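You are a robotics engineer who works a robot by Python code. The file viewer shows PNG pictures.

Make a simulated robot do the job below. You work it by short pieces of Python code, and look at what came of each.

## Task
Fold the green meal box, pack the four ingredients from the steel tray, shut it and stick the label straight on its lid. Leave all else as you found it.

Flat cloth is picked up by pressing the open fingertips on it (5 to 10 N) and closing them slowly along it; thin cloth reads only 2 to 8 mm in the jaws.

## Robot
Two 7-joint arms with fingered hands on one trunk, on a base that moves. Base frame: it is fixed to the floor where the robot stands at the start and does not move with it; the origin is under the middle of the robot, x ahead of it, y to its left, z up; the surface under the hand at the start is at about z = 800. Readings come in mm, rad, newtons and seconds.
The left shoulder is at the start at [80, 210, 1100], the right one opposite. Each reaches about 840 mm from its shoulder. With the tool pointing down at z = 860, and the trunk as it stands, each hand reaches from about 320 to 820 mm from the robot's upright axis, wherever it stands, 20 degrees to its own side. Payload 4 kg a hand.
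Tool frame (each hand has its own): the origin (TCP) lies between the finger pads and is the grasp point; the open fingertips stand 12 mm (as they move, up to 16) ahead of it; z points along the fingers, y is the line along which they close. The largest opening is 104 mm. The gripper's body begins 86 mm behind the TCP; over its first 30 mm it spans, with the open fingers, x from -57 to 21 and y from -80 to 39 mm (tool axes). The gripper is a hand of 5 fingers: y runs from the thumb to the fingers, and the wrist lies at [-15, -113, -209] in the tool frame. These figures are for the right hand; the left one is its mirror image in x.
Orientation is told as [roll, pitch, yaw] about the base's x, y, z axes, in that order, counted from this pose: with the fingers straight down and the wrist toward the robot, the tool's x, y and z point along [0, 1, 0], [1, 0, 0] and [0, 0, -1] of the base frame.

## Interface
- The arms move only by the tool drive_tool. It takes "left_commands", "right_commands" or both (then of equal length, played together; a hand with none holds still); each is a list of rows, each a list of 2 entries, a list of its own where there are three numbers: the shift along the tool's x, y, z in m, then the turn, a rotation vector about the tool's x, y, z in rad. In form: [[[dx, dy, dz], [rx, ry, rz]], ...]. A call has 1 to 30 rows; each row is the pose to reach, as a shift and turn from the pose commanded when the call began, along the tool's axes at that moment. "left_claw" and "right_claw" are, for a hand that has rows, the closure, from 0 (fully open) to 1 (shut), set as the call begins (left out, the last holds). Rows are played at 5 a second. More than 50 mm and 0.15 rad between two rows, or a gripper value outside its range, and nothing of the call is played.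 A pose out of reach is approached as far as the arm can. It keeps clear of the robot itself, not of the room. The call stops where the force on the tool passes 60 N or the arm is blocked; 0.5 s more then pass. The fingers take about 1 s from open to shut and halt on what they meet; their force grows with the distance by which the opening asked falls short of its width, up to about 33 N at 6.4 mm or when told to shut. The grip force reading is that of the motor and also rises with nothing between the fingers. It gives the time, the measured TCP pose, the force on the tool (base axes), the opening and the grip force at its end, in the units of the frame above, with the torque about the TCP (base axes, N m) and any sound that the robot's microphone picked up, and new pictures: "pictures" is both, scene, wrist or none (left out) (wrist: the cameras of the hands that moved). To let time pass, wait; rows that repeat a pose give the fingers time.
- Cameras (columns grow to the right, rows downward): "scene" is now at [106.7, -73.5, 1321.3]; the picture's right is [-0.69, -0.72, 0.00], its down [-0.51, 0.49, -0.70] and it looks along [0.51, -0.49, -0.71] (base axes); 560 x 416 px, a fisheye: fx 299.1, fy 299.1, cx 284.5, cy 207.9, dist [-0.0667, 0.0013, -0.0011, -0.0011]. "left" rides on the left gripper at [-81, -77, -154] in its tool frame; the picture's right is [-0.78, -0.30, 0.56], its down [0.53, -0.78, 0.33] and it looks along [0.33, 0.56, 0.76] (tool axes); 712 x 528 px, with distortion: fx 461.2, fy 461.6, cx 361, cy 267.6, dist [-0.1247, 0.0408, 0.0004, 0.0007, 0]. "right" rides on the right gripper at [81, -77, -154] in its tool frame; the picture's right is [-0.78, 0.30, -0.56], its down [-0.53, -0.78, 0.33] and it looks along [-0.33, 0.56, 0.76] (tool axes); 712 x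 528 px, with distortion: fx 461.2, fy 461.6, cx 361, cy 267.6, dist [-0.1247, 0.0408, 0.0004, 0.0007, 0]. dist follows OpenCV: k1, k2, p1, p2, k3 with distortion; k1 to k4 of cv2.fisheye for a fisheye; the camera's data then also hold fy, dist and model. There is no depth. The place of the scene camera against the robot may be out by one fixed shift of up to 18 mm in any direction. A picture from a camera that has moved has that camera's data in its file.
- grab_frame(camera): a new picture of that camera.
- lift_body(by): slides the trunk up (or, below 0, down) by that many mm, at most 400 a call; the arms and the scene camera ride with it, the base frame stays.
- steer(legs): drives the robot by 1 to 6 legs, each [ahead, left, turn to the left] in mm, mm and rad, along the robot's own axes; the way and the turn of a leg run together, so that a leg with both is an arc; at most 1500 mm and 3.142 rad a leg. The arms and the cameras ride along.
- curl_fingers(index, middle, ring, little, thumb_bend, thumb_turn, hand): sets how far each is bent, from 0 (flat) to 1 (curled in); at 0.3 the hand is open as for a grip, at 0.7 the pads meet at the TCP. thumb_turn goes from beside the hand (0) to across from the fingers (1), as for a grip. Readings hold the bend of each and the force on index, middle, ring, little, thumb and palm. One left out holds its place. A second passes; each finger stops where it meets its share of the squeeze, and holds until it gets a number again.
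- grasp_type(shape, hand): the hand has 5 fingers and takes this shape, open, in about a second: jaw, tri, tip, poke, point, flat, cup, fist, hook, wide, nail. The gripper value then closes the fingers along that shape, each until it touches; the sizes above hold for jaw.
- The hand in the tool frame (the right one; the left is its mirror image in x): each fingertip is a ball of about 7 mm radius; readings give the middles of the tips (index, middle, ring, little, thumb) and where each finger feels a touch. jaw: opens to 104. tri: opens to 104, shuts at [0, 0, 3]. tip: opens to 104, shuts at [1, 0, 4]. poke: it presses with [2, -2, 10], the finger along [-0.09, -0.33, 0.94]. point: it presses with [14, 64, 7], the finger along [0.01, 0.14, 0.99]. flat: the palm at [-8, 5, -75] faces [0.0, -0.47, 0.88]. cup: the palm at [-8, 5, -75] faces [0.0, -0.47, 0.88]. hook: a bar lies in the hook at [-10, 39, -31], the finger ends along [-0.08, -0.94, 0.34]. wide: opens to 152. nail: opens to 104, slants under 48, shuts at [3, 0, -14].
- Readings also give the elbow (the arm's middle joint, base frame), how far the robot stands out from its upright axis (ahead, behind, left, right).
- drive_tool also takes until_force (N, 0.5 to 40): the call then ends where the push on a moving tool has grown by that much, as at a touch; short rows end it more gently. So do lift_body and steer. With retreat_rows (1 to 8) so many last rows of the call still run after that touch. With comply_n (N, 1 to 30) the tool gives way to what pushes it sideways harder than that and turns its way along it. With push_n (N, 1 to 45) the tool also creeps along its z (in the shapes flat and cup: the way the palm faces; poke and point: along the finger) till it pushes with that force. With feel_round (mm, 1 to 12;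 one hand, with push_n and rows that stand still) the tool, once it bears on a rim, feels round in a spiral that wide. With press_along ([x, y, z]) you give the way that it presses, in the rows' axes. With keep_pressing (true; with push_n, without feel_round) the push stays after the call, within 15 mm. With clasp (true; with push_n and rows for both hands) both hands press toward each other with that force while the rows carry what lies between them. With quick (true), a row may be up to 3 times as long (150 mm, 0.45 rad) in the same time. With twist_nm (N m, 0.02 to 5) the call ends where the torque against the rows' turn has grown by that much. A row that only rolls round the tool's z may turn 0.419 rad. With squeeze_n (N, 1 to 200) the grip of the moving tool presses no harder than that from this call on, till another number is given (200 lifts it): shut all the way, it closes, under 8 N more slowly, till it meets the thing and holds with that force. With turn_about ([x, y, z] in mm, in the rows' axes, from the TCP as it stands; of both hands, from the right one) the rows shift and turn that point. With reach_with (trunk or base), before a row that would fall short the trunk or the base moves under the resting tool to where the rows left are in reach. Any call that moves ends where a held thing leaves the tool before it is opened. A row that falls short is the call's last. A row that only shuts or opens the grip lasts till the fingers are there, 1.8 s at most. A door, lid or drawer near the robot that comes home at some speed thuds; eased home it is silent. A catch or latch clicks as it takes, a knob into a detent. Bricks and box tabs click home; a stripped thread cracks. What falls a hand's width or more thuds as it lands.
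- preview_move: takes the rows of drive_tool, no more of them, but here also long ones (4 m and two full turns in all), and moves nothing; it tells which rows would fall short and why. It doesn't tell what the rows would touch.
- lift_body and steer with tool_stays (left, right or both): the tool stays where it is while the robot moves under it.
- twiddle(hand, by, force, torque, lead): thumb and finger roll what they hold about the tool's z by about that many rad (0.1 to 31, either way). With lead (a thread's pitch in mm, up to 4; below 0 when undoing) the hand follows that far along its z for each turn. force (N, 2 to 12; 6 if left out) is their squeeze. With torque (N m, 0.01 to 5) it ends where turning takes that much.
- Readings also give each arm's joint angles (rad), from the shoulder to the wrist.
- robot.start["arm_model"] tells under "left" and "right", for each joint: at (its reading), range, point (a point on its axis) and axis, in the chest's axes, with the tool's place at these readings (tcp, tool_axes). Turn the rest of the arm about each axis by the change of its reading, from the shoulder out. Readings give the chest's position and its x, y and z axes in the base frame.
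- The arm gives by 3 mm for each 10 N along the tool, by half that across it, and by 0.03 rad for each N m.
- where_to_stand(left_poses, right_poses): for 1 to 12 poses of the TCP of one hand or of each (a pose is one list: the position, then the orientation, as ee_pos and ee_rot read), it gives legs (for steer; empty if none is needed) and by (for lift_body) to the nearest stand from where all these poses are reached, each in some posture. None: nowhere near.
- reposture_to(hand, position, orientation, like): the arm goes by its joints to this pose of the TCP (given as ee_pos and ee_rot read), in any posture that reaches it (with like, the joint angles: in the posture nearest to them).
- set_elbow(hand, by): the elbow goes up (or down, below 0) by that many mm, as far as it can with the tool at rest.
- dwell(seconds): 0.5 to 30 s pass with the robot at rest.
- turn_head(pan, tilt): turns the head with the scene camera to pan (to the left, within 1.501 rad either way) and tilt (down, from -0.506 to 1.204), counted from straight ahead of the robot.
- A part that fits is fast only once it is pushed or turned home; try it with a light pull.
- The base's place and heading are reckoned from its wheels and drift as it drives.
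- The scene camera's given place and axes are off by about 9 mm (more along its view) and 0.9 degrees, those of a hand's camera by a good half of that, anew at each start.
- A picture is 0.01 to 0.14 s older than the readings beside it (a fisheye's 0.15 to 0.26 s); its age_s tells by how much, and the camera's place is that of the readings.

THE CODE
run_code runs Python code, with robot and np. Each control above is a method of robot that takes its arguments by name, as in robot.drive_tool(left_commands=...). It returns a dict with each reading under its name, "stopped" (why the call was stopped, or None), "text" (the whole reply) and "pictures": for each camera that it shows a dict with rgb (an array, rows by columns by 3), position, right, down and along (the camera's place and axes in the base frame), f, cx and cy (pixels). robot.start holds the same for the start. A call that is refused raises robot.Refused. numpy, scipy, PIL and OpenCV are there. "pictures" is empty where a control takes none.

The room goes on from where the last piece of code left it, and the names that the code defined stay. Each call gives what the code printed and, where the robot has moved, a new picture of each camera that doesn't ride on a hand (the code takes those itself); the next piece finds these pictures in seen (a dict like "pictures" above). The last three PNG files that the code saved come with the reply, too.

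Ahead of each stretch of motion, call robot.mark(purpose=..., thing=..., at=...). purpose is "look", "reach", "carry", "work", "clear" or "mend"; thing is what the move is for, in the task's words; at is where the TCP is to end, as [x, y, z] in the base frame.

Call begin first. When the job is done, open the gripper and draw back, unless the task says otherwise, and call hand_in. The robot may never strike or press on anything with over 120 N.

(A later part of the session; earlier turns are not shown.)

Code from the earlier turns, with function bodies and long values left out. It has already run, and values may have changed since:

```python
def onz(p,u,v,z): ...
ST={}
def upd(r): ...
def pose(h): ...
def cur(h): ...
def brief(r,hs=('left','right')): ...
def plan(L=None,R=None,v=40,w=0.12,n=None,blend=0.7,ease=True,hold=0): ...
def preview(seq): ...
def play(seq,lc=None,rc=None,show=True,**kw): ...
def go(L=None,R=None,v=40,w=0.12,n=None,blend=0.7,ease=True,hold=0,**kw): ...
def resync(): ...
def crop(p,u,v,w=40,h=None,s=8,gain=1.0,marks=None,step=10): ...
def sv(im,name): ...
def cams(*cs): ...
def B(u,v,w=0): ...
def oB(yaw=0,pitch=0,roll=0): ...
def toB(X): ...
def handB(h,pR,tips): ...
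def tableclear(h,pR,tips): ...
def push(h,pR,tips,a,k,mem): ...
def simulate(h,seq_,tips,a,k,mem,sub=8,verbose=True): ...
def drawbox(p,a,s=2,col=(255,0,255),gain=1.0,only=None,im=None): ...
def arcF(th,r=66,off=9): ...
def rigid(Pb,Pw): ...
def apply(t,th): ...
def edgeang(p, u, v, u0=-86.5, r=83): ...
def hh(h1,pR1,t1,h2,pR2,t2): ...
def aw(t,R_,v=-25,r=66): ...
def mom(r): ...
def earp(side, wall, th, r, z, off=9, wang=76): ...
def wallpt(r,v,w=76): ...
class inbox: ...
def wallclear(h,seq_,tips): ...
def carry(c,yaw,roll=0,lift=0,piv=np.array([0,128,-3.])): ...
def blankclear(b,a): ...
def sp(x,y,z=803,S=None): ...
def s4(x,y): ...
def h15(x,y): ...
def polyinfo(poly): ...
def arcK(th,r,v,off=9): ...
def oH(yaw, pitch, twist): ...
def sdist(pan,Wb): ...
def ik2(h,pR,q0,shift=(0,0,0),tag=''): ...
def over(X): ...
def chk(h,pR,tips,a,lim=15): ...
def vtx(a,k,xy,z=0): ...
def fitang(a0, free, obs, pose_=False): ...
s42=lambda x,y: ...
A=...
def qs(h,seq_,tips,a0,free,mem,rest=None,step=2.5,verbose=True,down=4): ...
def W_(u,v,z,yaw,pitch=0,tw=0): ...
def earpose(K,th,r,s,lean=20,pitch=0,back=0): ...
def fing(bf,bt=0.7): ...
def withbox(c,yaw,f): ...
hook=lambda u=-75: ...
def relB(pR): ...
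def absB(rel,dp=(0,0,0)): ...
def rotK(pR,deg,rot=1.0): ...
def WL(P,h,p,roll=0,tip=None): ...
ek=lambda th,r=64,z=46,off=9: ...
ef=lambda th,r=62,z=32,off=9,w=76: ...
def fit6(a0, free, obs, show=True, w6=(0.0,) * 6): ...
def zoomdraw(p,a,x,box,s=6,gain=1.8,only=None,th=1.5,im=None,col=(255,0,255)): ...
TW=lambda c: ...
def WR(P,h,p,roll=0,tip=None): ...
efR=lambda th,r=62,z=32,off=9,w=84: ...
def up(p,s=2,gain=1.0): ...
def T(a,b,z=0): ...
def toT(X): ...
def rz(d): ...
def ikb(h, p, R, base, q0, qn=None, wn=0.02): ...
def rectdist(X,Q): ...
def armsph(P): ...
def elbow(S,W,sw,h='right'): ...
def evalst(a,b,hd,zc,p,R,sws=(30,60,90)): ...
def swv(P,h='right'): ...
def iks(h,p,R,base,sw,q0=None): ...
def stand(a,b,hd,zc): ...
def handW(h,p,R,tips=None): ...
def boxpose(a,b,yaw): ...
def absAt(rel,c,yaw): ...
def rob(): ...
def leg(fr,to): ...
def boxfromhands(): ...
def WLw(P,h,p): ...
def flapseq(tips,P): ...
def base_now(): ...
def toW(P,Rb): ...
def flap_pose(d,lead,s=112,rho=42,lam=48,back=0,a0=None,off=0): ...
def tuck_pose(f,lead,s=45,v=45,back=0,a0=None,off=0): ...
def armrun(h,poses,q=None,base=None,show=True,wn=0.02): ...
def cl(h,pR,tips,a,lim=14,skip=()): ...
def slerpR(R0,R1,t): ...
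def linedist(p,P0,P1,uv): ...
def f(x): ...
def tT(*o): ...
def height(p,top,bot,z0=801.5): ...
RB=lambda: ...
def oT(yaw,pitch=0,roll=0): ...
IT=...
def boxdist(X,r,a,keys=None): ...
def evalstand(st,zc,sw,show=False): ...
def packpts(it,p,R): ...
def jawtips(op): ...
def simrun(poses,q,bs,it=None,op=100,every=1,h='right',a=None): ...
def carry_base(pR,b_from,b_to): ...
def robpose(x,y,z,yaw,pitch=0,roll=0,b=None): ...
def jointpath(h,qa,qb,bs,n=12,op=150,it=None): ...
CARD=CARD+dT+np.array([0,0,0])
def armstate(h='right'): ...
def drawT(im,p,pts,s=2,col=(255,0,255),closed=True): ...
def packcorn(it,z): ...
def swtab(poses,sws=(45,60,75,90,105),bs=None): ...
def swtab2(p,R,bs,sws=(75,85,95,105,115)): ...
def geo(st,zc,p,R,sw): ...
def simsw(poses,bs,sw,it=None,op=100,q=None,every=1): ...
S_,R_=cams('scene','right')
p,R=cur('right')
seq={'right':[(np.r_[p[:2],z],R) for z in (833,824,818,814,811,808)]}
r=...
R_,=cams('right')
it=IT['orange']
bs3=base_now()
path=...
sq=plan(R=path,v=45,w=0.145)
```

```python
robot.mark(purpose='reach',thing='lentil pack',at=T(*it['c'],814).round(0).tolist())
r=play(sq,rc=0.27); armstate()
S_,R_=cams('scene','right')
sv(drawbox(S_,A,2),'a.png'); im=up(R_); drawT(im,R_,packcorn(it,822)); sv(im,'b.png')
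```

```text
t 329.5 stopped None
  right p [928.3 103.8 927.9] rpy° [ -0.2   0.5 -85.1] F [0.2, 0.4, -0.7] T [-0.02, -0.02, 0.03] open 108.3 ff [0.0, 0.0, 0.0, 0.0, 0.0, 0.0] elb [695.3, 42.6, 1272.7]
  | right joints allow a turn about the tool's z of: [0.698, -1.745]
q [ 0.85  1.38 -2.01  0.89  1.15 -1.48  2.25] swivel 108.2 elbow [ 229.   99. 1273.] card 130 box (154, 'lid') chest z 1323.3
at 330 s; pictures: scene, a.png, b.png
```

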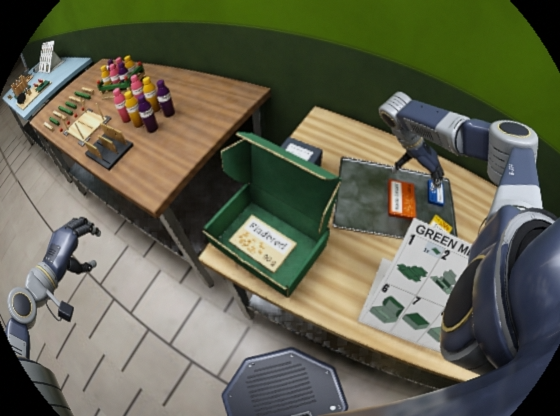

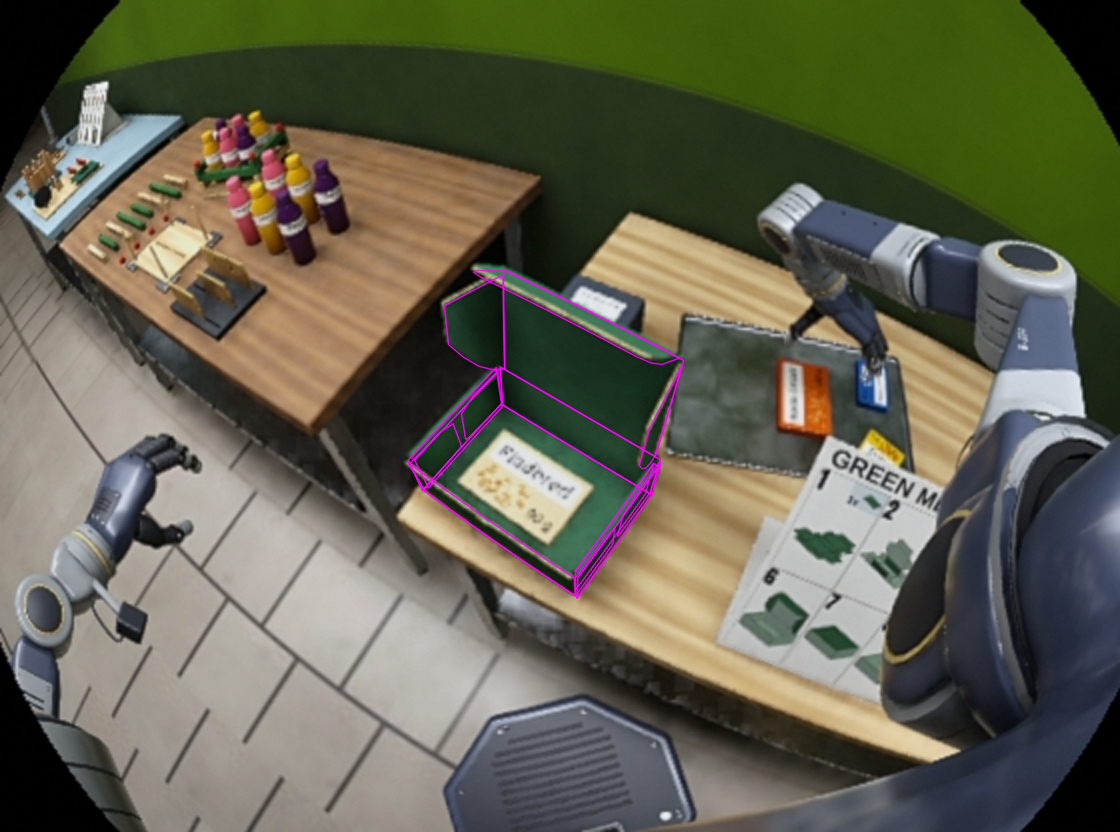

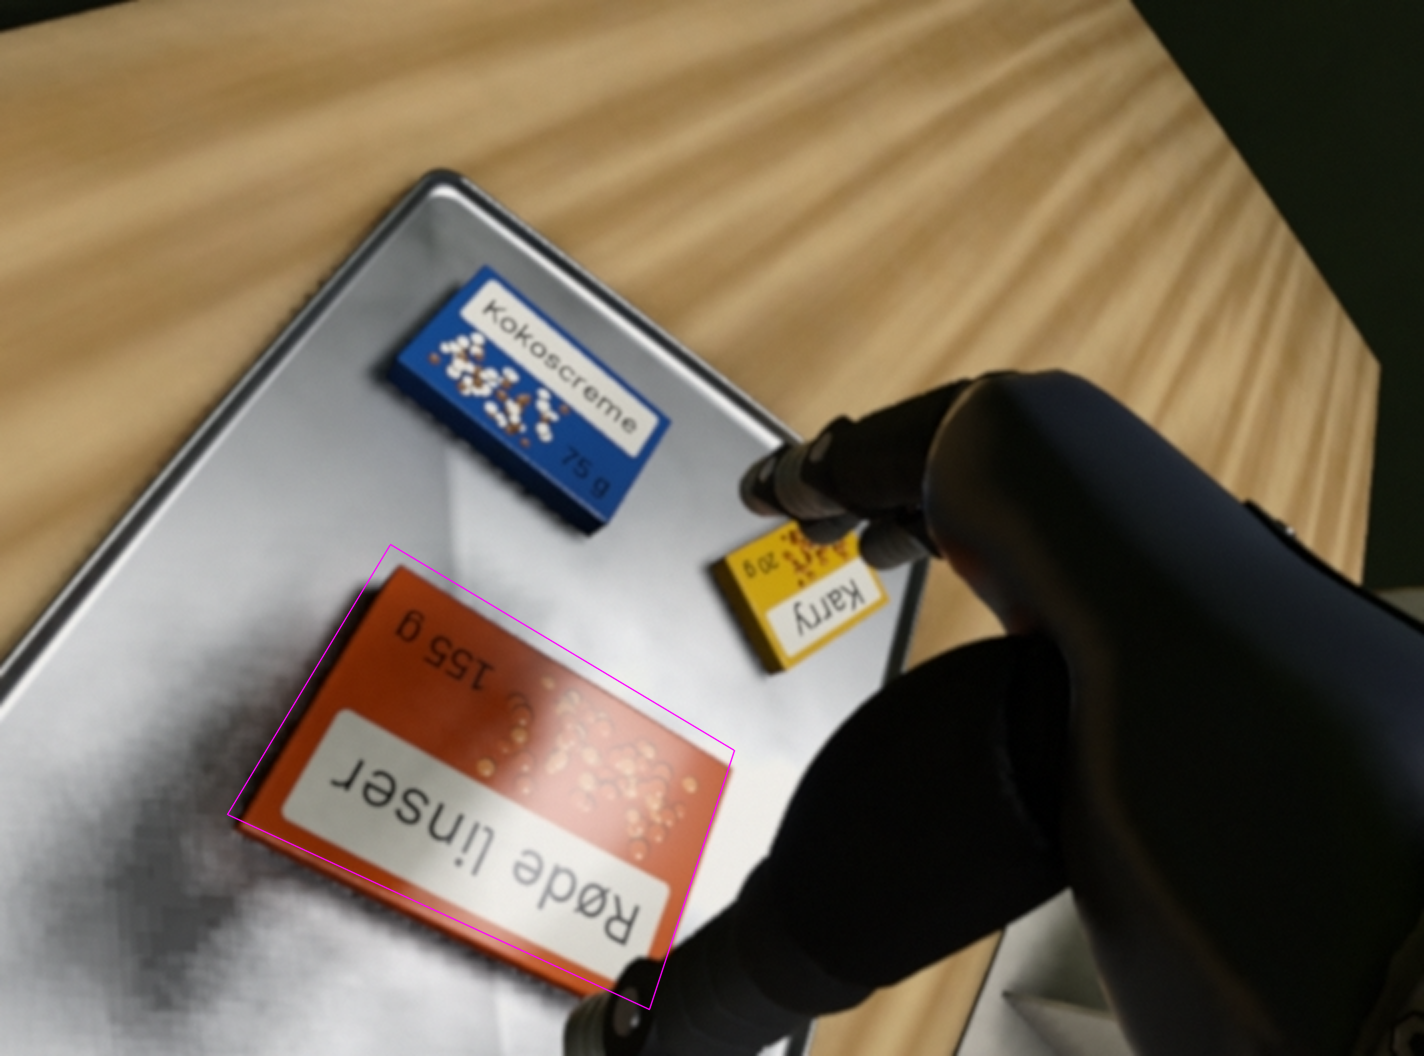

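```python
RG=R_
def rect3(p,pts,z):
    Q=np.array([toT(onz(p,u/2,v/2,z)) for u,v in pts])[:,:2]; return Q
Q=rect3(R_,[(236,826),(402,565),(732,769)],822); print('or',Q.round(1).tolist(),((Q[0]+Q[2])/2).round(1),np.linalg.norm(np.diff(Q,axis=0),axis=1).round(1),np.degrees(np.arctan2(*(Q[1]-Q[2])[::-1])),np.degrees(np.arctan2(*(Q[1]-Q[0])[::-1])))
cO=(Q[0]+Q[2])/2; yO=(np.degrees(np.arctan2(*(Q[1]-Q[2])[::-1]))-90+np.degrees(np.arctan2(*(Q[1]-Q[0])[::-1])))/2
Qb=rect3(R_,[(397,358),(487,266),(672,421),(607,523)],819); print('bl',Qb.round(1).tolist(),Qb.mean(0).round(1),np.linalg.norm(np.roll(Qb,-1,0)-Qb,axis=1).round(1),np.degrees(np.arctan2(*(Qb[0]+Qb[1]-Qb[2]-Qb[3])[::-1])))
Qy=rect3(R_,[(725,557),(786,669),(890,598)],813.5); print('ye',Qy.round(1).tolist(),((Qy[0]+Qy[2])/2).round(1),np.linalg.norm(np.diff(Qy,axis=0),axis=1).round(1),np.degrees(np.arctan2(*(Qy[1]-Qy[2])[::-1])))
print('heights',height(R_,(607/2,523/2),(591/2,536/2),804.5),height(R_,(786/2,669/2),(774/2,674/2),804.5),height(R_,(725/2,557/2),(712/2,567/2),804.5))
print('rim right',[toT(onz(R_,u/2,v/2,811)).round(0) for u,v in [(480,195),(790,440)]],'rim back',[toT(onz(R_,u/2,v/2,811)).round(0) for u,v in [(400,210),(50,630)]],'rim front',[toT(onz(R_,u/2,v/2,811)).round(0) for u,v in [(918,580),(897,665)]])
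it.update(c=tuple(cO),yaw=yO); print(it)
Rg=oT(it['yaw']); pg=T(*it['c'],0)+3*Rg[:,0]
r=go(R=[(pg+[0,0,828],Rg)],v=34); armstate()
```

```text
or [[484.9, 277.3], [509.0, 195.8], [386.3, 157.7]] [435.6 217.5] [ 85.  128.5] 17.23933367589388 -73.52094899350706
bl [[562.7, 148.0], [574.3, 94.0], [488.0, 74.0], [476.2, 127.7]] [525.3 110.9] [55.3 88.6 55.  88.8] 13.159095030499198
ye [[435.8, 93.1], [388.8, 105.9], [369.6, 38.4]] [402.7  65.7] [48.6 70.3] 74.07439627403069
heights (array([475.8, 126.7, 804.5]), (np.float64(0.35662943535803765), np.float64(817.5))) (array([388.1, 105.2, 804.5]), (np.float64(0.30835278824465756), np.float64(812.5))) (array([435. ,  94. , 804.5]), (np.float64(0.9593575434677708), np.float64(814.5)))
rim right [array([602.,  67., 811.]), array([448.,  22., 811.])] rim back [array([610., 102., 811.]), array([554., 276., 811.])] rim front [array([362.,  15., 811.]), array([348.,  58., 811.])]
{'c': (np.float64(435.5777107316136), np.float64(217.52645707444458)), 'yaw': np.float64(-73.1408076588066), 'L': 133, 'W': 87, 'H': 17}
t 331.6 stopped None
  right p [928.3 109.  825.6] rpy° [ -0.2   0.3 -86.7] F [-0.2, -0.3, 1.1] T [0.02, 0.01, 0.03] open 108.3 ff [0.0, 0.1, 0.0, 0.0, 0.0, 0.0] elb [687.4, 97.5, 1208.6]
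  | right joints allow a turn about the tool's z of: [0.175, -2.793]
q [ 0.67  1.14 -2.03  0.5   1.14 -1.3   2.2 ] swivel 109.3 elbow [ 208.  151. 1209.] card 60 box (111, 'lid') chest z 1323.3
at 332 s; pictures: scene
```

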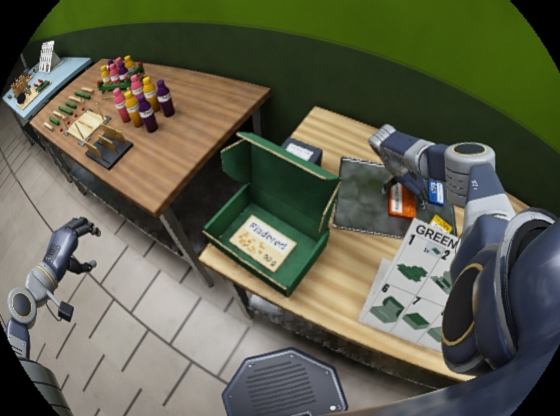

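```python
resync(); p,R=pose('right')
r=play({'right':[(np.r_[pg[:2],819],Rg),(np.r_[pg[:2],816.5],Rg)]})
r=robot.drive_tool(right_commands=[[[0,0,0],[0,0,0]]],right_claw=0.7,squeeze_n=20); upd(r); resync(); brief(r,('right',)); armstate()
print(r['right_fingertips'])
it.update(L=129,W=85)
path=[(T(*it['c'],900),oT(it['yaw'])),(T(385,245,1040),oT(-68)),(T(300,280,1118),oT(-55)),(T(190,320,1142),oT(-38)),(T(55,380,1125),oT(-18)),(T(28,445,1030),oT(-10)),(B(-40,5,150),oB(0)),(B(1,14,108),oB(0)),(B(1,14,42),oB(0))]
sq=plan(R=path,v=45,w=0.145); print(len(sq['right']))
simsw(sq['right'],bs3,103,it,op=82,q=np.array(ST['right_joint angles']),every=2)
preview(sq)
```

```text
t 332.3 stopped None
  right p [926.5 108.  815.2] rpy° [ -0.2  -0.3 -86.7] F [0.0, -0.2, 0.0] T [0.01, 0.0, -0.02] open 108.3 ff [0.0, 0.0, 0.1, 0.1, 0.1, 0.0] elb [684.2, 106.8, 1201.7]
  | right joints allow a turn about the tool's z of: [0.175, -2.793]
t 333.7 stopped None
  right p [926.4 108.  815.4] rpy° [ -0.1  -0.3 -86.7] F [0.3, 0.4, 0.0] T [0.02, -0.01, -0.02] open 81.6 ff [10.7, 5.2, 3.2, 0.0, 19.6, 0.0] elb [681.5, 105.1, 1199.7]
  | left_mean force: [-0.15, -0.29, -0.24]
  | right_mean force: [-0.06, 0.25, -0.01]
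  | right_touch: [[6.5, 41.7, 3.6], [-10.7, 40.4, 4.0], [-27.8, 41.5, 0.3], -, [0.8, -44.0, -0.7]]
  | right joints allow a turn about the tool's z of: [0.175, -2.793]
q [ 0.64  1.12 -2.02  0.45  1.13 -1.29  2.2 ] swivel 109.4 elbow [ 201.  157. 1200.] card 53 box (105, 'lid') chest z 1323.3
[[7.4, 45.4, 4.0], [-10.9, 46.4, 3.6], [-28.5, 46.0, -1.5], [-42.8, 43.3, -11.6], [1.5, -49.1, 4.3]]
23
0 T[438. 217. 838.] q[ 0.7   1.14 -1.93  0.54  1.03 -1.35  2.2 ] e0 L567 sw103 arm 60 (113, 'lid') hand 179 (131, 'lid') pack 262 (211, 'K')
2 T[427. 222. 924.] q[ 0.85  1.33 -1.94  0.91  1.07 -1.53  2.28] e0 L521 sw103 arm 116 (138, 'lid') hand 172 (137, 'lid') pack 209 (197, 'dR')
4 T[ 397.  238. 1007.] q[ 0.92  1.5  -1.89  1.21  1.15 -1.69  2.33] e0 L471 sw103 arm 164 (162, 'lid') hand 147 (151, 'lid') pack 148 (159, 'dR')
6 T[ 348.  260. 1074.] q[ 0.96  1.65 -1.8   1.49  1.23 -1.82  2.38] e0 L414 sw103 arm 204 (177, 'tuck') hand 129 (120, 'lid') pack 98 (116, 'lid')
8 T[ 280.  287. 1122.] q[ 0.95  1.74 -1.69  1.76  1.32 -1.93  2.43] e0 L352 sw102 arm 236 (188, 'tuck') hand 104 (80, 'lid') pack 70 (85, 'lid')
10 T[ 199.  317. 1139.] q[ 0.87  1.74 -1.6   2.    1.37 -1.98  2.53] e7 L290 sw99 arm 244 (202, 'tuck') hand 90 (47, 'tuck') pack 71 (43, 'tuck')
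12 T[ 118.  352. 1133.] q[ 0.63  1.74 -1.61  2.12  1.43 -1.98  2.69] e11 L259 sw100 arm 244 (220, 'tuck') hand 122 (52, 'tuck') pack 114 (23, 'tuck')
14 T[  52.  391. 1108.] q[ 0.28  1.74 -1.71  2.08  1.48 -1.98  2.84] e2 L270 sw103 arm 250 (218, 'tuck') hand 176 (49, 'tuck') pack 165 (47, 'tuck')
16 T[  33.  440. 1038.] q[ 0.09  1.61 -1.9   1.9   1.28 -1.86  2.79] e0 L317 sw103 arm 234 (170, 'tuck') hand 205 (60, 'dR') pack 190 (71, 'dR')
18 T[ 62. 490. 974.] q[ 0.07  1.47 -2.    1.65  1.08 -1.7   2.6 ] e0 L378 sw103 arm 207 (120, 'tuck') hand 235 (67, 'dR') pack 220 (58, 'dR')
20 T[110. 511. 909.] q[ 0.11  1.33 -2.07  1.43  0.92 -1.53  2.45] e0 L428 sw103 arm 169 (64, 'tuck') hand 250 (33, 'F') pack 242 (43, 'F')
22 T[117. 512. 845.] q[ 0.07  1.2  -2.12  1.25  0.84 -1.42  2.45] e0 L463 sw103 arm 141 (31, 'tuck') hand 250 (18, 'F') pack 248 (41, 'iL')
every row is in reach
right fingertips at the last pose, as now bent (base frame): [[729.0, 461.0, 843.0], [724.0, 445.0, 843.0], [718.0, 429.0, 847.0], [710.0, 415.0, 859.0], [638.0, 488.0, 843.0]]
at 334 s; pictures: scene
```

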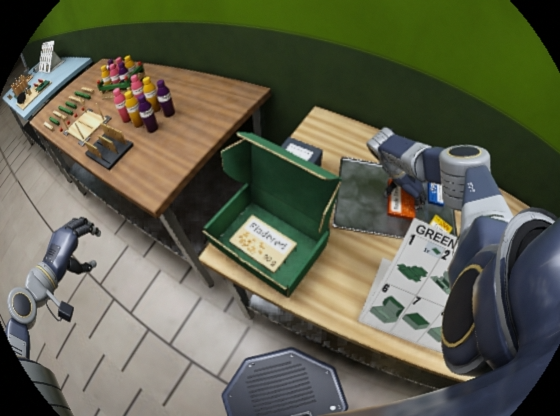

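```python
path[-2:]=[(B(-1,12,108),oB(0)),(B(-2,12,42),oB(0))]
sq=plan(R=path,v=45,w=0.145)
robot.mark(purpose='carry',thing='lentil pack',at=B(-2,12,24).round(0).tolist())
r=play(sq); armstate(); print(toB(pose('right')[0]).round(1))
R_,=cams('right'); sv(drawbox(R_,A,2,gain=1.2),'b.png')
```

```text
t 341.7 stopped None
  right p [682.1 469.4 846.3] rpy° [  0.2  -0.3 -19.9] F [-0.9, 0.3, -1.7] T [-0.01, 0.04, 0.04] open 81.5 ff [10.6, 5.1, 3.3, 0.1, 19.0, 0.1] elb [354.5, 279.8, 1058.1]
  | right_touch: [[5.4, 41.1, 4.3], [-11.0, 41.7, 3.8], [-26.6, 41.1, -0.5], -, [0.8, -44.1, 0.0]]
  | right joints allow a turn about the tool's z of: [1.745, -4.189]
  | the right forearm leant on something, up to 52 N
  | hardest press of base, trunk or arm so far: 51 N
q [-1.32  0.53  1.16  1.26 -1.1  -1.26  1.28] swivel -34.3 elbow [-158.  250. 1058.] card 236 box (123, 'tuck') chest z 1324.4
[ 0.1 13.3 43.3]
at 342 s; hardest press of base, trunk or arm so far: 51 N; pictures: scene, b.png
```

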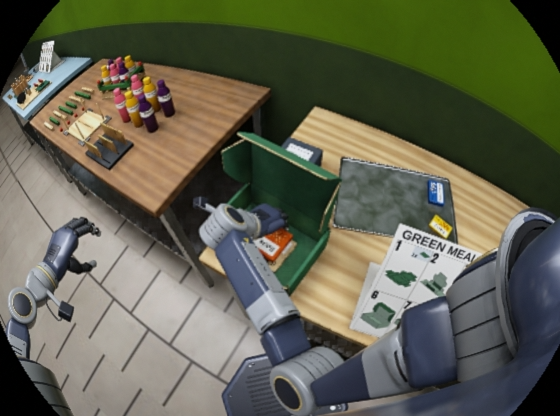

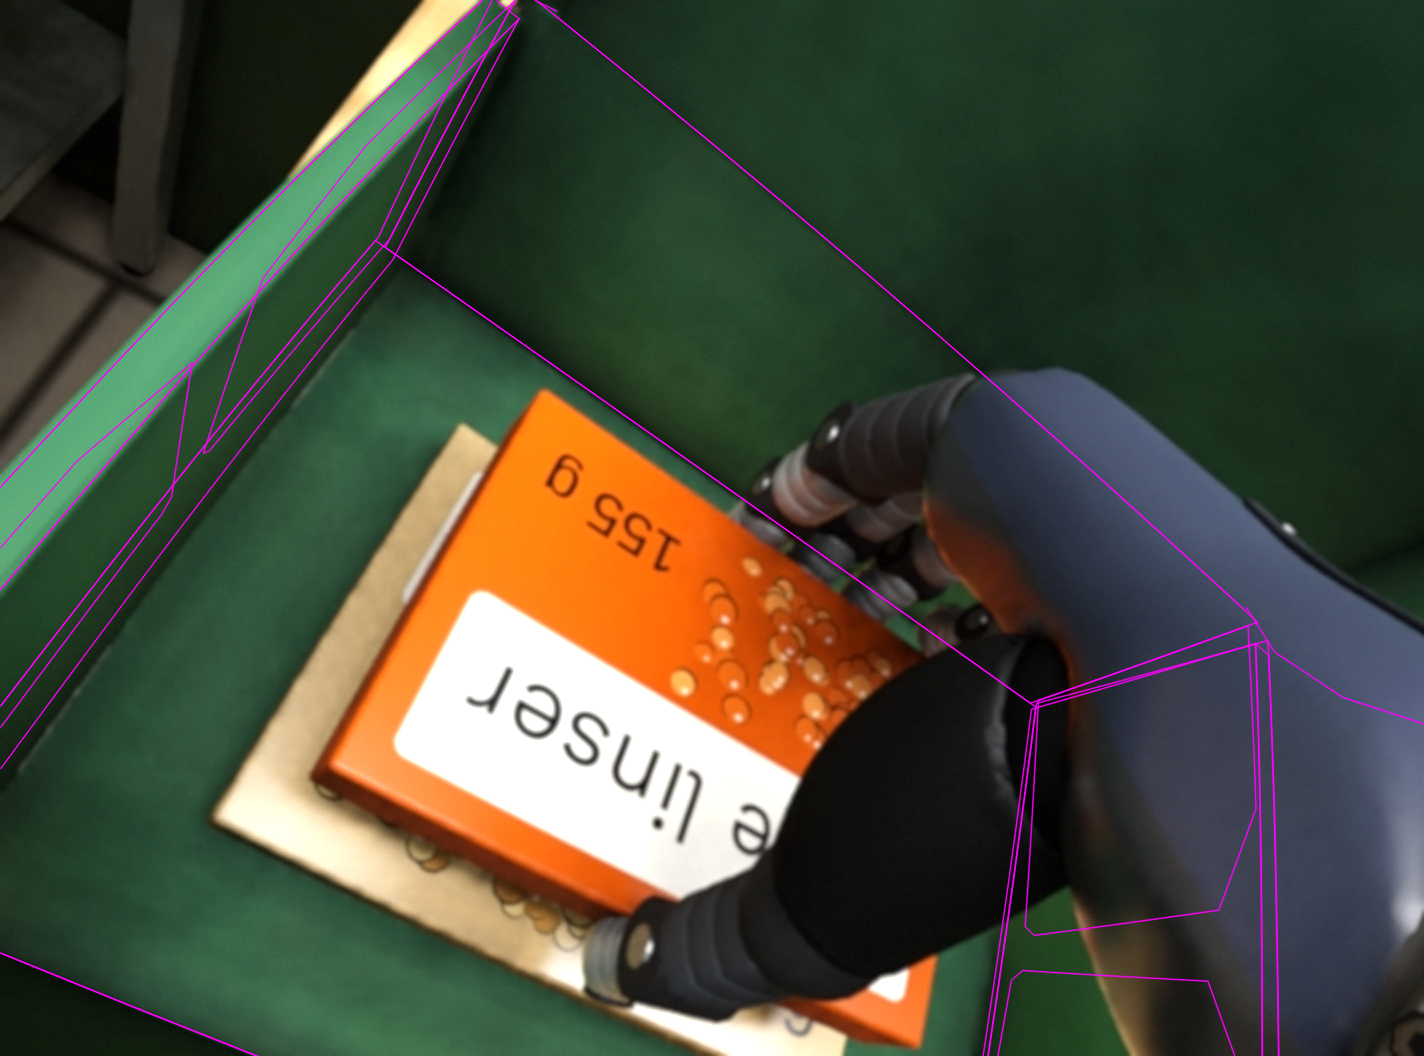

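```python
print(r['text'])
Sprev=S_
S_,=cams('scene')
sv(np.hstack([up(Sprev),up(S_)]),'a.png')
sv(np.hstack([crop(Sprev,420,280,80,80,s=6),crop(S_,420,280,80,80,s=6)]),'b.png')
```

```text
time_s: 341.7
left_ee_pos: [449.2, 767.7, 1033.0]
left_ee_rot: [0.002, -0.49, 0.116]
left_force: [0.2, -0.4, -0.1]
left_wrist_torque: [0.02, 0.01, -0.04]
left_opening: 49.6
left_grasp_force: 0.1
left_shape: wide
left_bend: [0.5, 0.5, 0.5, 0.5, 0.51, 1.0]
left_finger forces: [0.1, 0.1, 0.0, 0.1, 0.1, 0.0]
left_fingertips: [[-6.5, 33.3, 4.4], [10.8, 33.1, 4.8], [28.2, 32.7, 0.3], [42.8, 35.2, -11.8], [0.3, -34.2, 3.3]]
left_joint angles: [-1.192, -1.1, 1.19, 1.96, 1.698, -0.408, -0.796]
left_elbow: [-32.6, 651.3, 1195.1]
right_ee_pos: [682.1, 469.4, 846.3]
right_ee_rot: [0.003, -0.006, -0.347]
right_force: [-0.9, 0.3, -1.7]
right_wrist_torque: [-0.01, 0.04, 0.04]
right_opening: 81.5
right_grasp_force: 20.5
right_shape: wide
right_bend: [0.41, 0.4, 0.41, 0.44, 0.37, 0.99]
right_finger forces: [10.6, 5.1, 3.3, 0.1, 19.0, 0.1]
right_fingertips: [[7.4, 45.4, 4.0], [-10.9, 46.4, 3.6], [-26.6, 46.8, 0.2], [-42.8, 43.3, -11.6], [0.4, -49.1, 4.5]]
right_touch: [[5.4, 41.1, 4.3], [-11.0, 41.7, 3.8], [-26.6, 41.1, -0.5], -, [0.8, -44.1, 0.0]]
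right_joint angles: [-1.325, 0.527, 1.159, 1.257, -1.1, -1.258, 1.283]
right_elbow: [354.5, 279.8, 1058.1]
right joints allow a turn about the tool's z of: [1.745, -4.189]
the right forearm leant on something, up to 52 N
trunk travel left (down, up): [-699.0, 141.0]
robot x, y, heading: [236.5, 285.2, 0.547]
stands out: [525.0, 270.0, 525.0, 291.0]
chest position: [239.0, 288.4, 1324.4]
chest axes: [[0.8522, 0.5232, -0.0016], [-0.5232, 0.8522, -0.0015], [0.0005, 0.0021, 1.0]]
head pan, tilt: [-0.269, 0.979]
hardest press of base, trunk or arm so far: 51 N
at 342 s; hardest press of base, trunk or arm so far: 51 N; pictures: b.png
```

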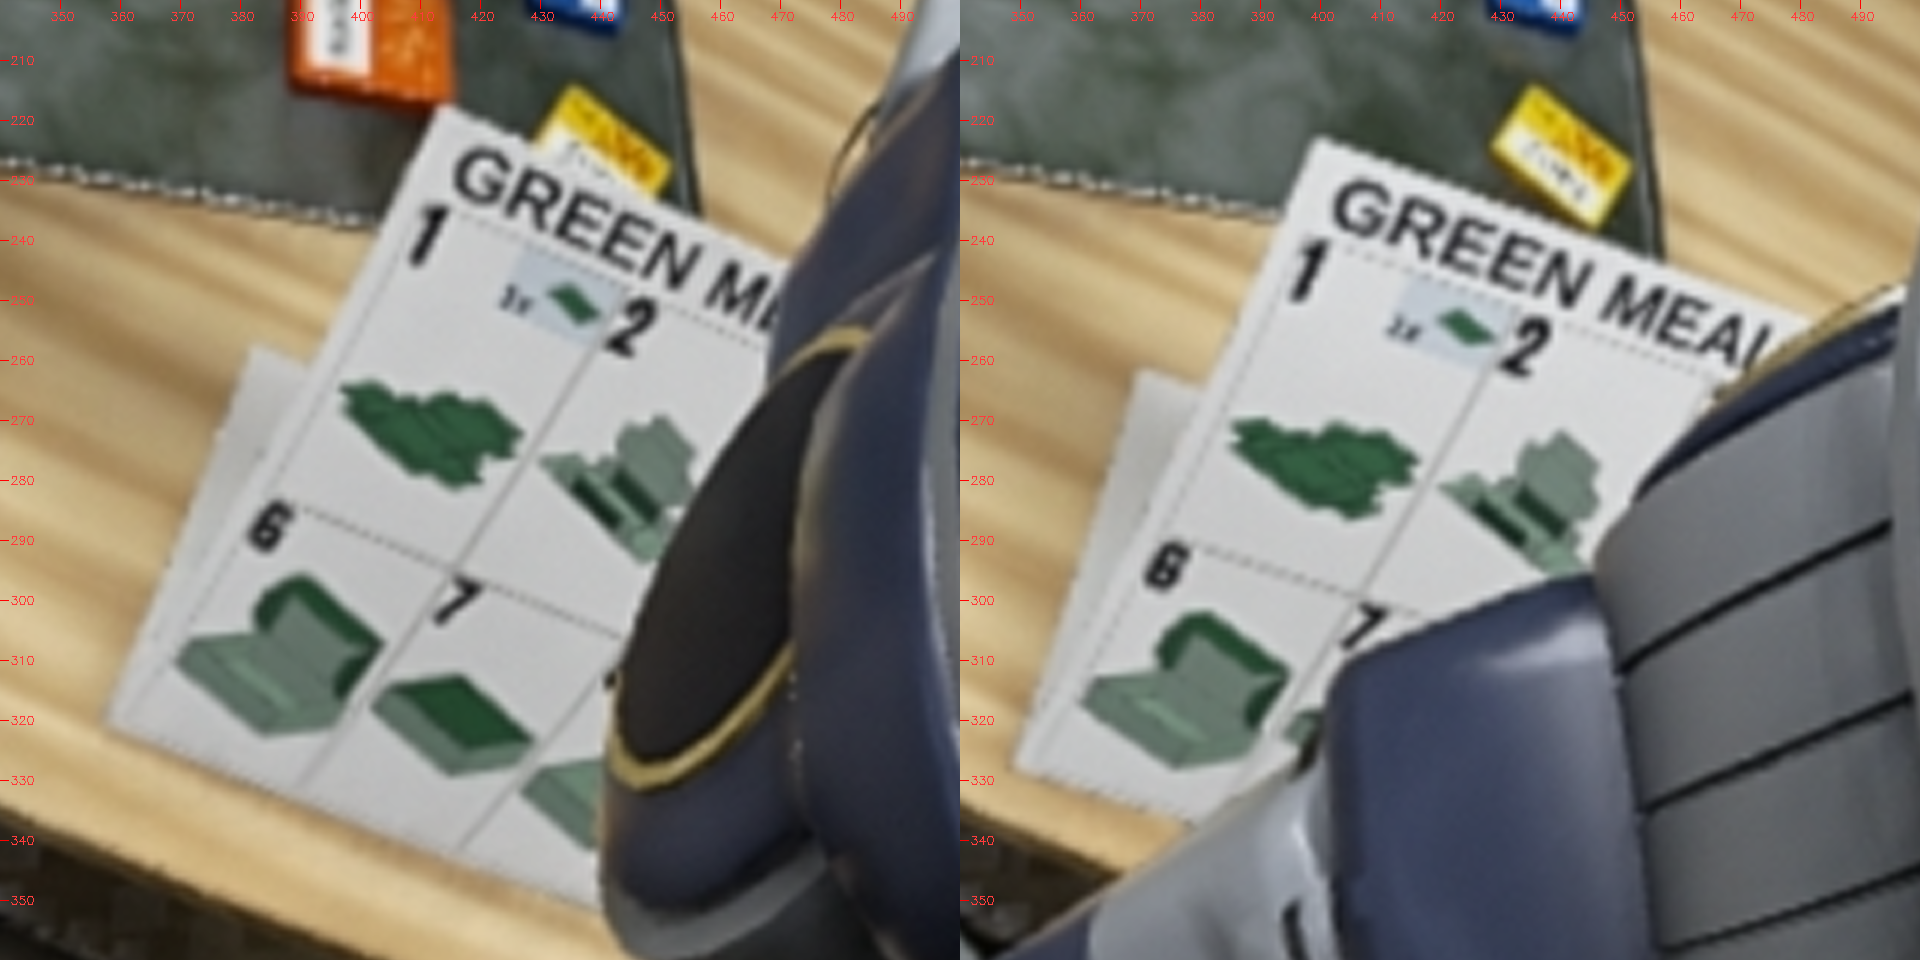

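```python
def cardpts(p,pts): return np.array([toT(onz(p,u,v,z))[:2] for u,v,z in pts])
P0=cardpts(Sprev,[(413,217.3,1066),(357.5,319.7,803),(382,257.5,803),(469,242.5,1066),(440,350.3,803)])
P1=cardpts(S_,[(399,222.8,1066),(349,328,803),(369.5,261.5,803),(481,253,1066),(378,338,803)])
print(P0.round(0)); print(P1.round(0)); print((P1-P0)[:3].round(1))
for a_,b_ in ((0,3),(1,4),(1,2)): print(np.degrees(np.arctan2(*(P0[b_]-P0[a_])[::-1])).round(1),np.degrees(np.arctan2(*(P1[b_]-P1[a_])[::-1])).round(1))
sv(up(S_),'a.png')
```

```text
[[190. 208.]
 [ 42. 201.]
 [230. 208.]
 [195.  74.]
 [ 52. -50.]]
[[163. 232.]
 [ 13. 212.]
 [202. 237.]
 [185.  39.]
 [ 19. 133.]]
[[-27.   23.8]
 [-29.5  10.8]
 [-27.8  28.5]]
-87.6 -83.4
-87.9 -85.2
2.2 7.5
at 342 s; hardest press of base, trunk or arm so far: 51 N; pictures: a.png
```

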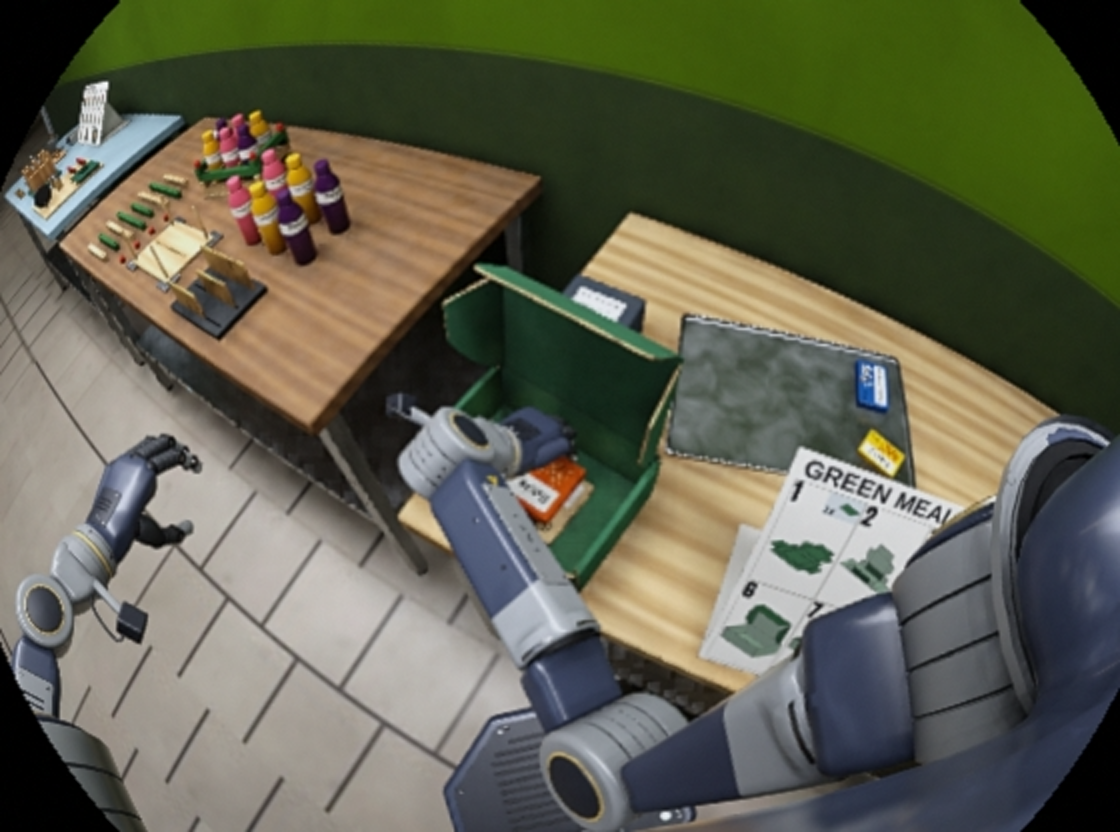

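```python
CARD0=CARD.copy()
CARD=np.array([T(42,-214,803),T(13,213,803),T(163,232,1066),T(199,-192,1066)])
resync(); p,R=pose('right'); p=B(-2,12,0)
seq={'right':[(np.r_[p[:2],z],oB(0)) for z in (839,833,829,826,823,820)]}
r=play(seq,until_force=3); resync(); print(toB(pose('right')[0]).round(1))
if r['stopped']:
    robot.mark(purpose='clear',thing='lentil pack',at=B(-40,10,160).round(0).tolist())
    r=robot.drive_tool(right_commands=[[[0,0,-0.001],[0,0,0]]],right_claw=0.3); upd(r); resync(); brief(r,('right',))
armstate()
R_,=cams('right'); sv(drawbox(R_,A,2,gain=1.1),'b.png')
```

```text
! right off by [-2.6  1.   8.9]
t 343.4 stopped stopped in row 6 (right hand): the force on the tool changed by as much as was asked; the commanded pose now lies on the row's line, as far along as the tool got
  right p [677.1 469.9 828.9] rpy° [  0.2   0.2 -19.3] F [-0.2, -0.2, -0.7] T [-0.06, -0.02, -0.01] open 81.5 ff [10.5, 5.1, 3.3, 0.0, 19.0, 0.1] elb [356.8, 274.9, 1056.8]
  | right_touch: [[5.8, 41.4, 4.0], [-11.6, 40.6, 3.5], [-26.7, 40.7, -0.6], -, [0.3, -44.0, -0.9]]
  | right joints allow a turn about the tool's z of: [1.745, -4.189]
  | hardest press of base, trunk or arm so far: 51 N
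  | stopped in row 6 (right hand): the force on the tool changed by as much as was asked; the commanded pose now lies on the row's line, as far along as the tool got
[-4.8 12.1 25.9]
t 345.3 stopped None
  right p [678.4 467.6 827.1] rpy° [  0.    0.2 -19.1] F [0.0, 0.0, -1.5] T [0.02, 0.0, -0.01] open 106.4 ff [0.0, 0.0, 0.0, 0.1, 0.0, 0.0] elb [356.8, 274.9, 1056.8]
  | right joints allow a turn about the tool's z of: [1.745, -4.189]
  | hardest press of base, trunk or arm so far: 51 N
q [-1.33  0.5   1.16  1.22 -1.08 -1.23  1.31] swivel -33.6 elbow [-155.  245. 1057.] card 204 box (108, 'F') chest z 1324.4
at 345 s; hardest press of base, trunk or arm so far: 51 N; pictures: scene, b.png
```

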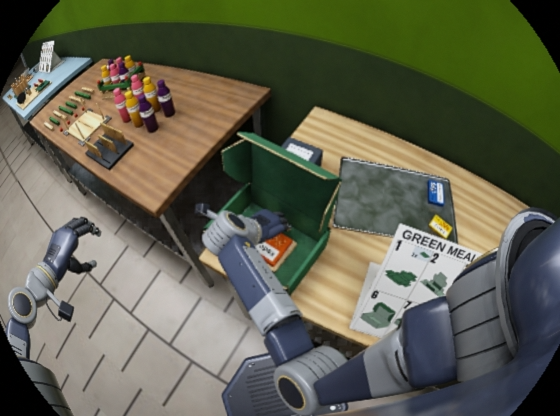

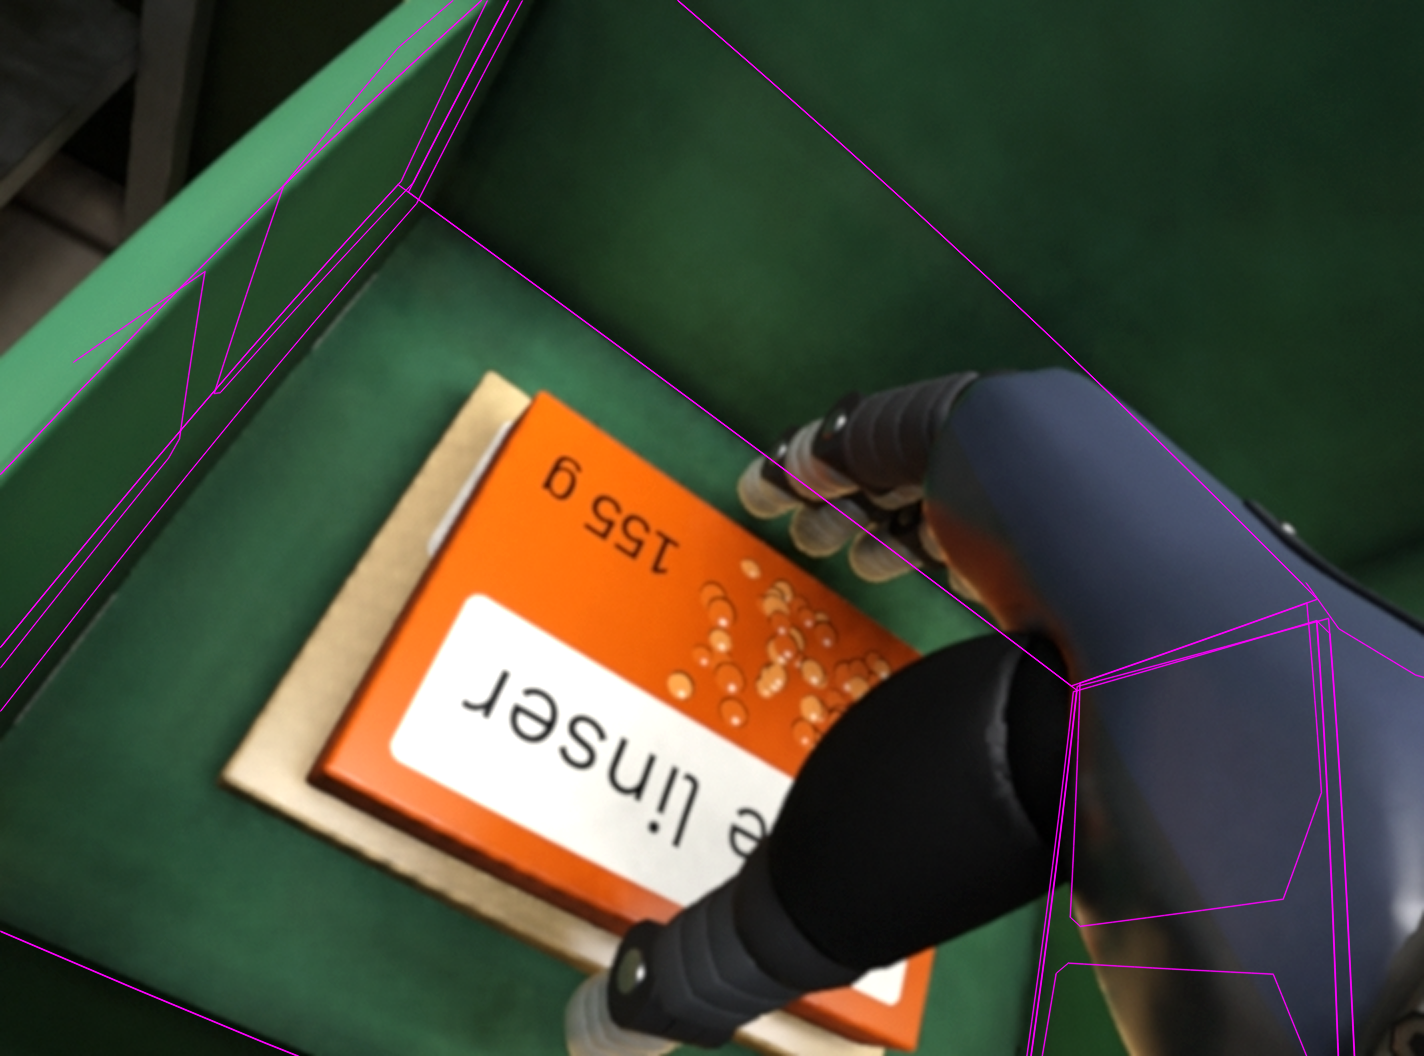

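```python
IT['blue'].update(c=(525.3,110.9),yaw=13.2,W=88.7,L=55,H=14); IT['yellow'].update(c=(402.7,65.7),yaw=74.3,W=70,L=49,H=8.5)
def iks2(p,R,bs,sw,q0=None):
    if q0 is not None: return iks('right',p,R,bs,sw,q0)
    best=None; s=np.radians(sw)
    for q7 in (-2,0,2):
        for q5 in (s*0.8,s*0.8+1.2,s*0.8-1.2):
            o=iks('right',p,R,bs,sw,np.array([0.6+0.4*np.sin(s),1.1,-s,0.8,np.clip(q5,-2.7,2.7),-1.0,q7]))
            c=o[1]+o[2]+abs(swv(o[3])-sw)*0.2
            if best is None or c<best[0]: best=(c,o)
            if c<0.1: return o
    return best[1]
bs3=base_now()
for nm,c,yw in [('blue',IT['blue']['c'],13.2),('yellow',IT['yellow']['c'],74.3),('yellow',IT['yellow']['c'],-105.7),('yellow',IT['yellow']['c'],-15.7)]:
    print(nm,yw)
    for sw in (-110,-90,-60,-30,90,105,120):
        q,e1,e2,P=iks2(T(*c,814.5),oT(yw),bs3,sw); X,r_=armsph(P)
        print('  ',sw,q.round(2),round(e1),'sw',round(swv(P)),'elb',toT(P[3]).round(0),'card',round((rectdist(X,CARD)-r_).min()),'L',round(np.linalg.norm(P[5]-P[1])))
```

```text
blue 13.2
   -110 [ 0.7   1.1   2.03  0.43 -1.04 -0.54 -1.19] 0 sw -110 elb [ 200.  180. 1199.] card 65 L 578
   -90 [ 0.68  1.03  1.7   0.43 -0.77 -0.59 -1.1 ] 0 sw -90 elb [ 186.  187. 1174.] card 44 L 578
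   -60 [ 0.69  0.92  1.18  0.43 -0.38 -0.65 -0.95] 0 sw -60 elb [ 163.  179. 1139.] card 8 L 578
   -30 [ 0.78  0.84  0.61  0.43 -0.01 -0.68 -0.77] 0 sw -30 elb [ 143.  151. 1113.] card -17 L 578
   90 [ 1.18  1.03 -1.7   0.43  1.63 -0.4  -0.27] 0 sw 90 elb [ 163.   22. 1174.] card 29 L 578
   105 [ 1.16  1.09 -1.95  0.43  1.91 -0.35 -0.3 ] 0 sw 105 elb [ 174.   23. 1193.] card 46 L 578
   120 [ 1.13  1.14 -2.19  0.43  2.25 -0.3  -0.38] 0 sw 120 elb [ 186.   30. 1210.] card 62 L 578
yellow 74.3
   -110 [ 0.95  1.1   2.03  0.43 -1.16 -1.28 -2.21] 0 sw -110 elb [ 202.  113. 1199.] card 57 L 578
   -90 [ 0.93  1.03  1.7   0.43 -0.83 -1.35 -2.17] 0 sw -90 elb [ 190.  123. 1174.] card 38 L 578
   -60 [ 0.94  0.92  1.18  0.43 -0.33 -1.41 -2.08] 0 sw -60 elb [ 165.  121. 1139.] card 5 L 578
   -30 [ 1.03  0.84  0.61  0.43  0.16 -1.42 -1.97] 0 sw -30 elb [ 139.   99. 1113.] card -24 L 578
   90 [ 1.43  1.03 -1.7   0.43  2.19 -1.07 -1.82] 0 sw 90 elb [ 127.  -31. 1174.] card 11 L 578
   105 [ 1.41  1.09 -1.95  0.43  2.46 -1.03 -1.86] 0 sw 105 elb [ 138.  -33. 1193.] card 25 L 578
   120 [ 1.38  1.14 -2.19  0.43  2.75 -1.01 -1.92] 0 sw 120 elb [ 151.  -29. 1210.] card 39 L 578
yellow -105.7
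   -110 [ 0.47  1.11  2.04  0.45  0.65  1.14 -1.11] 0 sw -110 elb [ 183.  242. 1200.] card 61 L 576
   -90 [ 0.44  1.03  1.71  0.45  1.01  1.2  -1.16] 0 sw -90 elb [ 167.  246. 1174.] card 38 L 576
   -60 [ 0.46  0.92  1.19  0.45  1.53  1.31 -1.2 ] 0 sw -60 elb [ 146.  232. 1137.] card 5 L 576
   -30 [ 0.55  0.83  0.62  0.45 -1.1  -1.43  1.97] 0 sw -30 elb [ 132.  199. 1110.] card -20 L 576
   90 [ 0.97  1.03 -1.71  0.45  0.92 -1.46  2.36] 0 sw 90 elb [ 182.   72. 1174.] card 39 L 576
   105 [ 0.95  1.09 -1.96  0.45  1.17 -1.41  2.39] 0 sw 105 elb [ 193.   76. 1194.] card 57 L 576
   120 [ 0.92  1.14 -2.2   0.45  1.42 -1.36  2.41] 0 sw 120 elb [ 203.   86. 1211.] card 73 L 576
yellow -15.7
   -110 [ 0.33  1.18  2.25  1.2  -0.43 -0.49 -1.47] 0 sw -110 elb [ 177.  277. 1223.] card 29 L 472
   -90 [ 0.22  1.01  2.01  1.2  -0.44 -0.57 -1.11] 0 sw -90 elb [ 139.  294. 1174.] card 1 L 472
   -60 [ 0.12  0.73  1.64  1.2  -0.38 -0.69 -0.66] 0 sw -60 elb [  76.  279. 1103.] card -49 L 472
   -30 [ 0.22  0.44  1.12  1.2  -0.25 -0.79 -0.24] 0 sw -30 elb [  23.  219. 1050.] card -40 L 472
   90 [ 1.67  1.02 -2.01  1.2   0.37 -0.71  1.36] 0 sw 90 elb [  81.  -73. 1174.] card -24 L 472
   105 [ 1.59  1.14 -2.19  1.2   0.42 -0.65  1.58] 0 sw 105 elb [ 112.  -72. 1212.] card -3 L 472
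   120 [ 1.49  1.26 -2.37  1.2   0.44 -0.59  1.81] 0 sw 120 elb [ 143.  -58. 1246.] card 15 L 472
at 345 s; hardest press of base, trunk or arm so far: 51 N; pictures: none, as the robot has not moved
```

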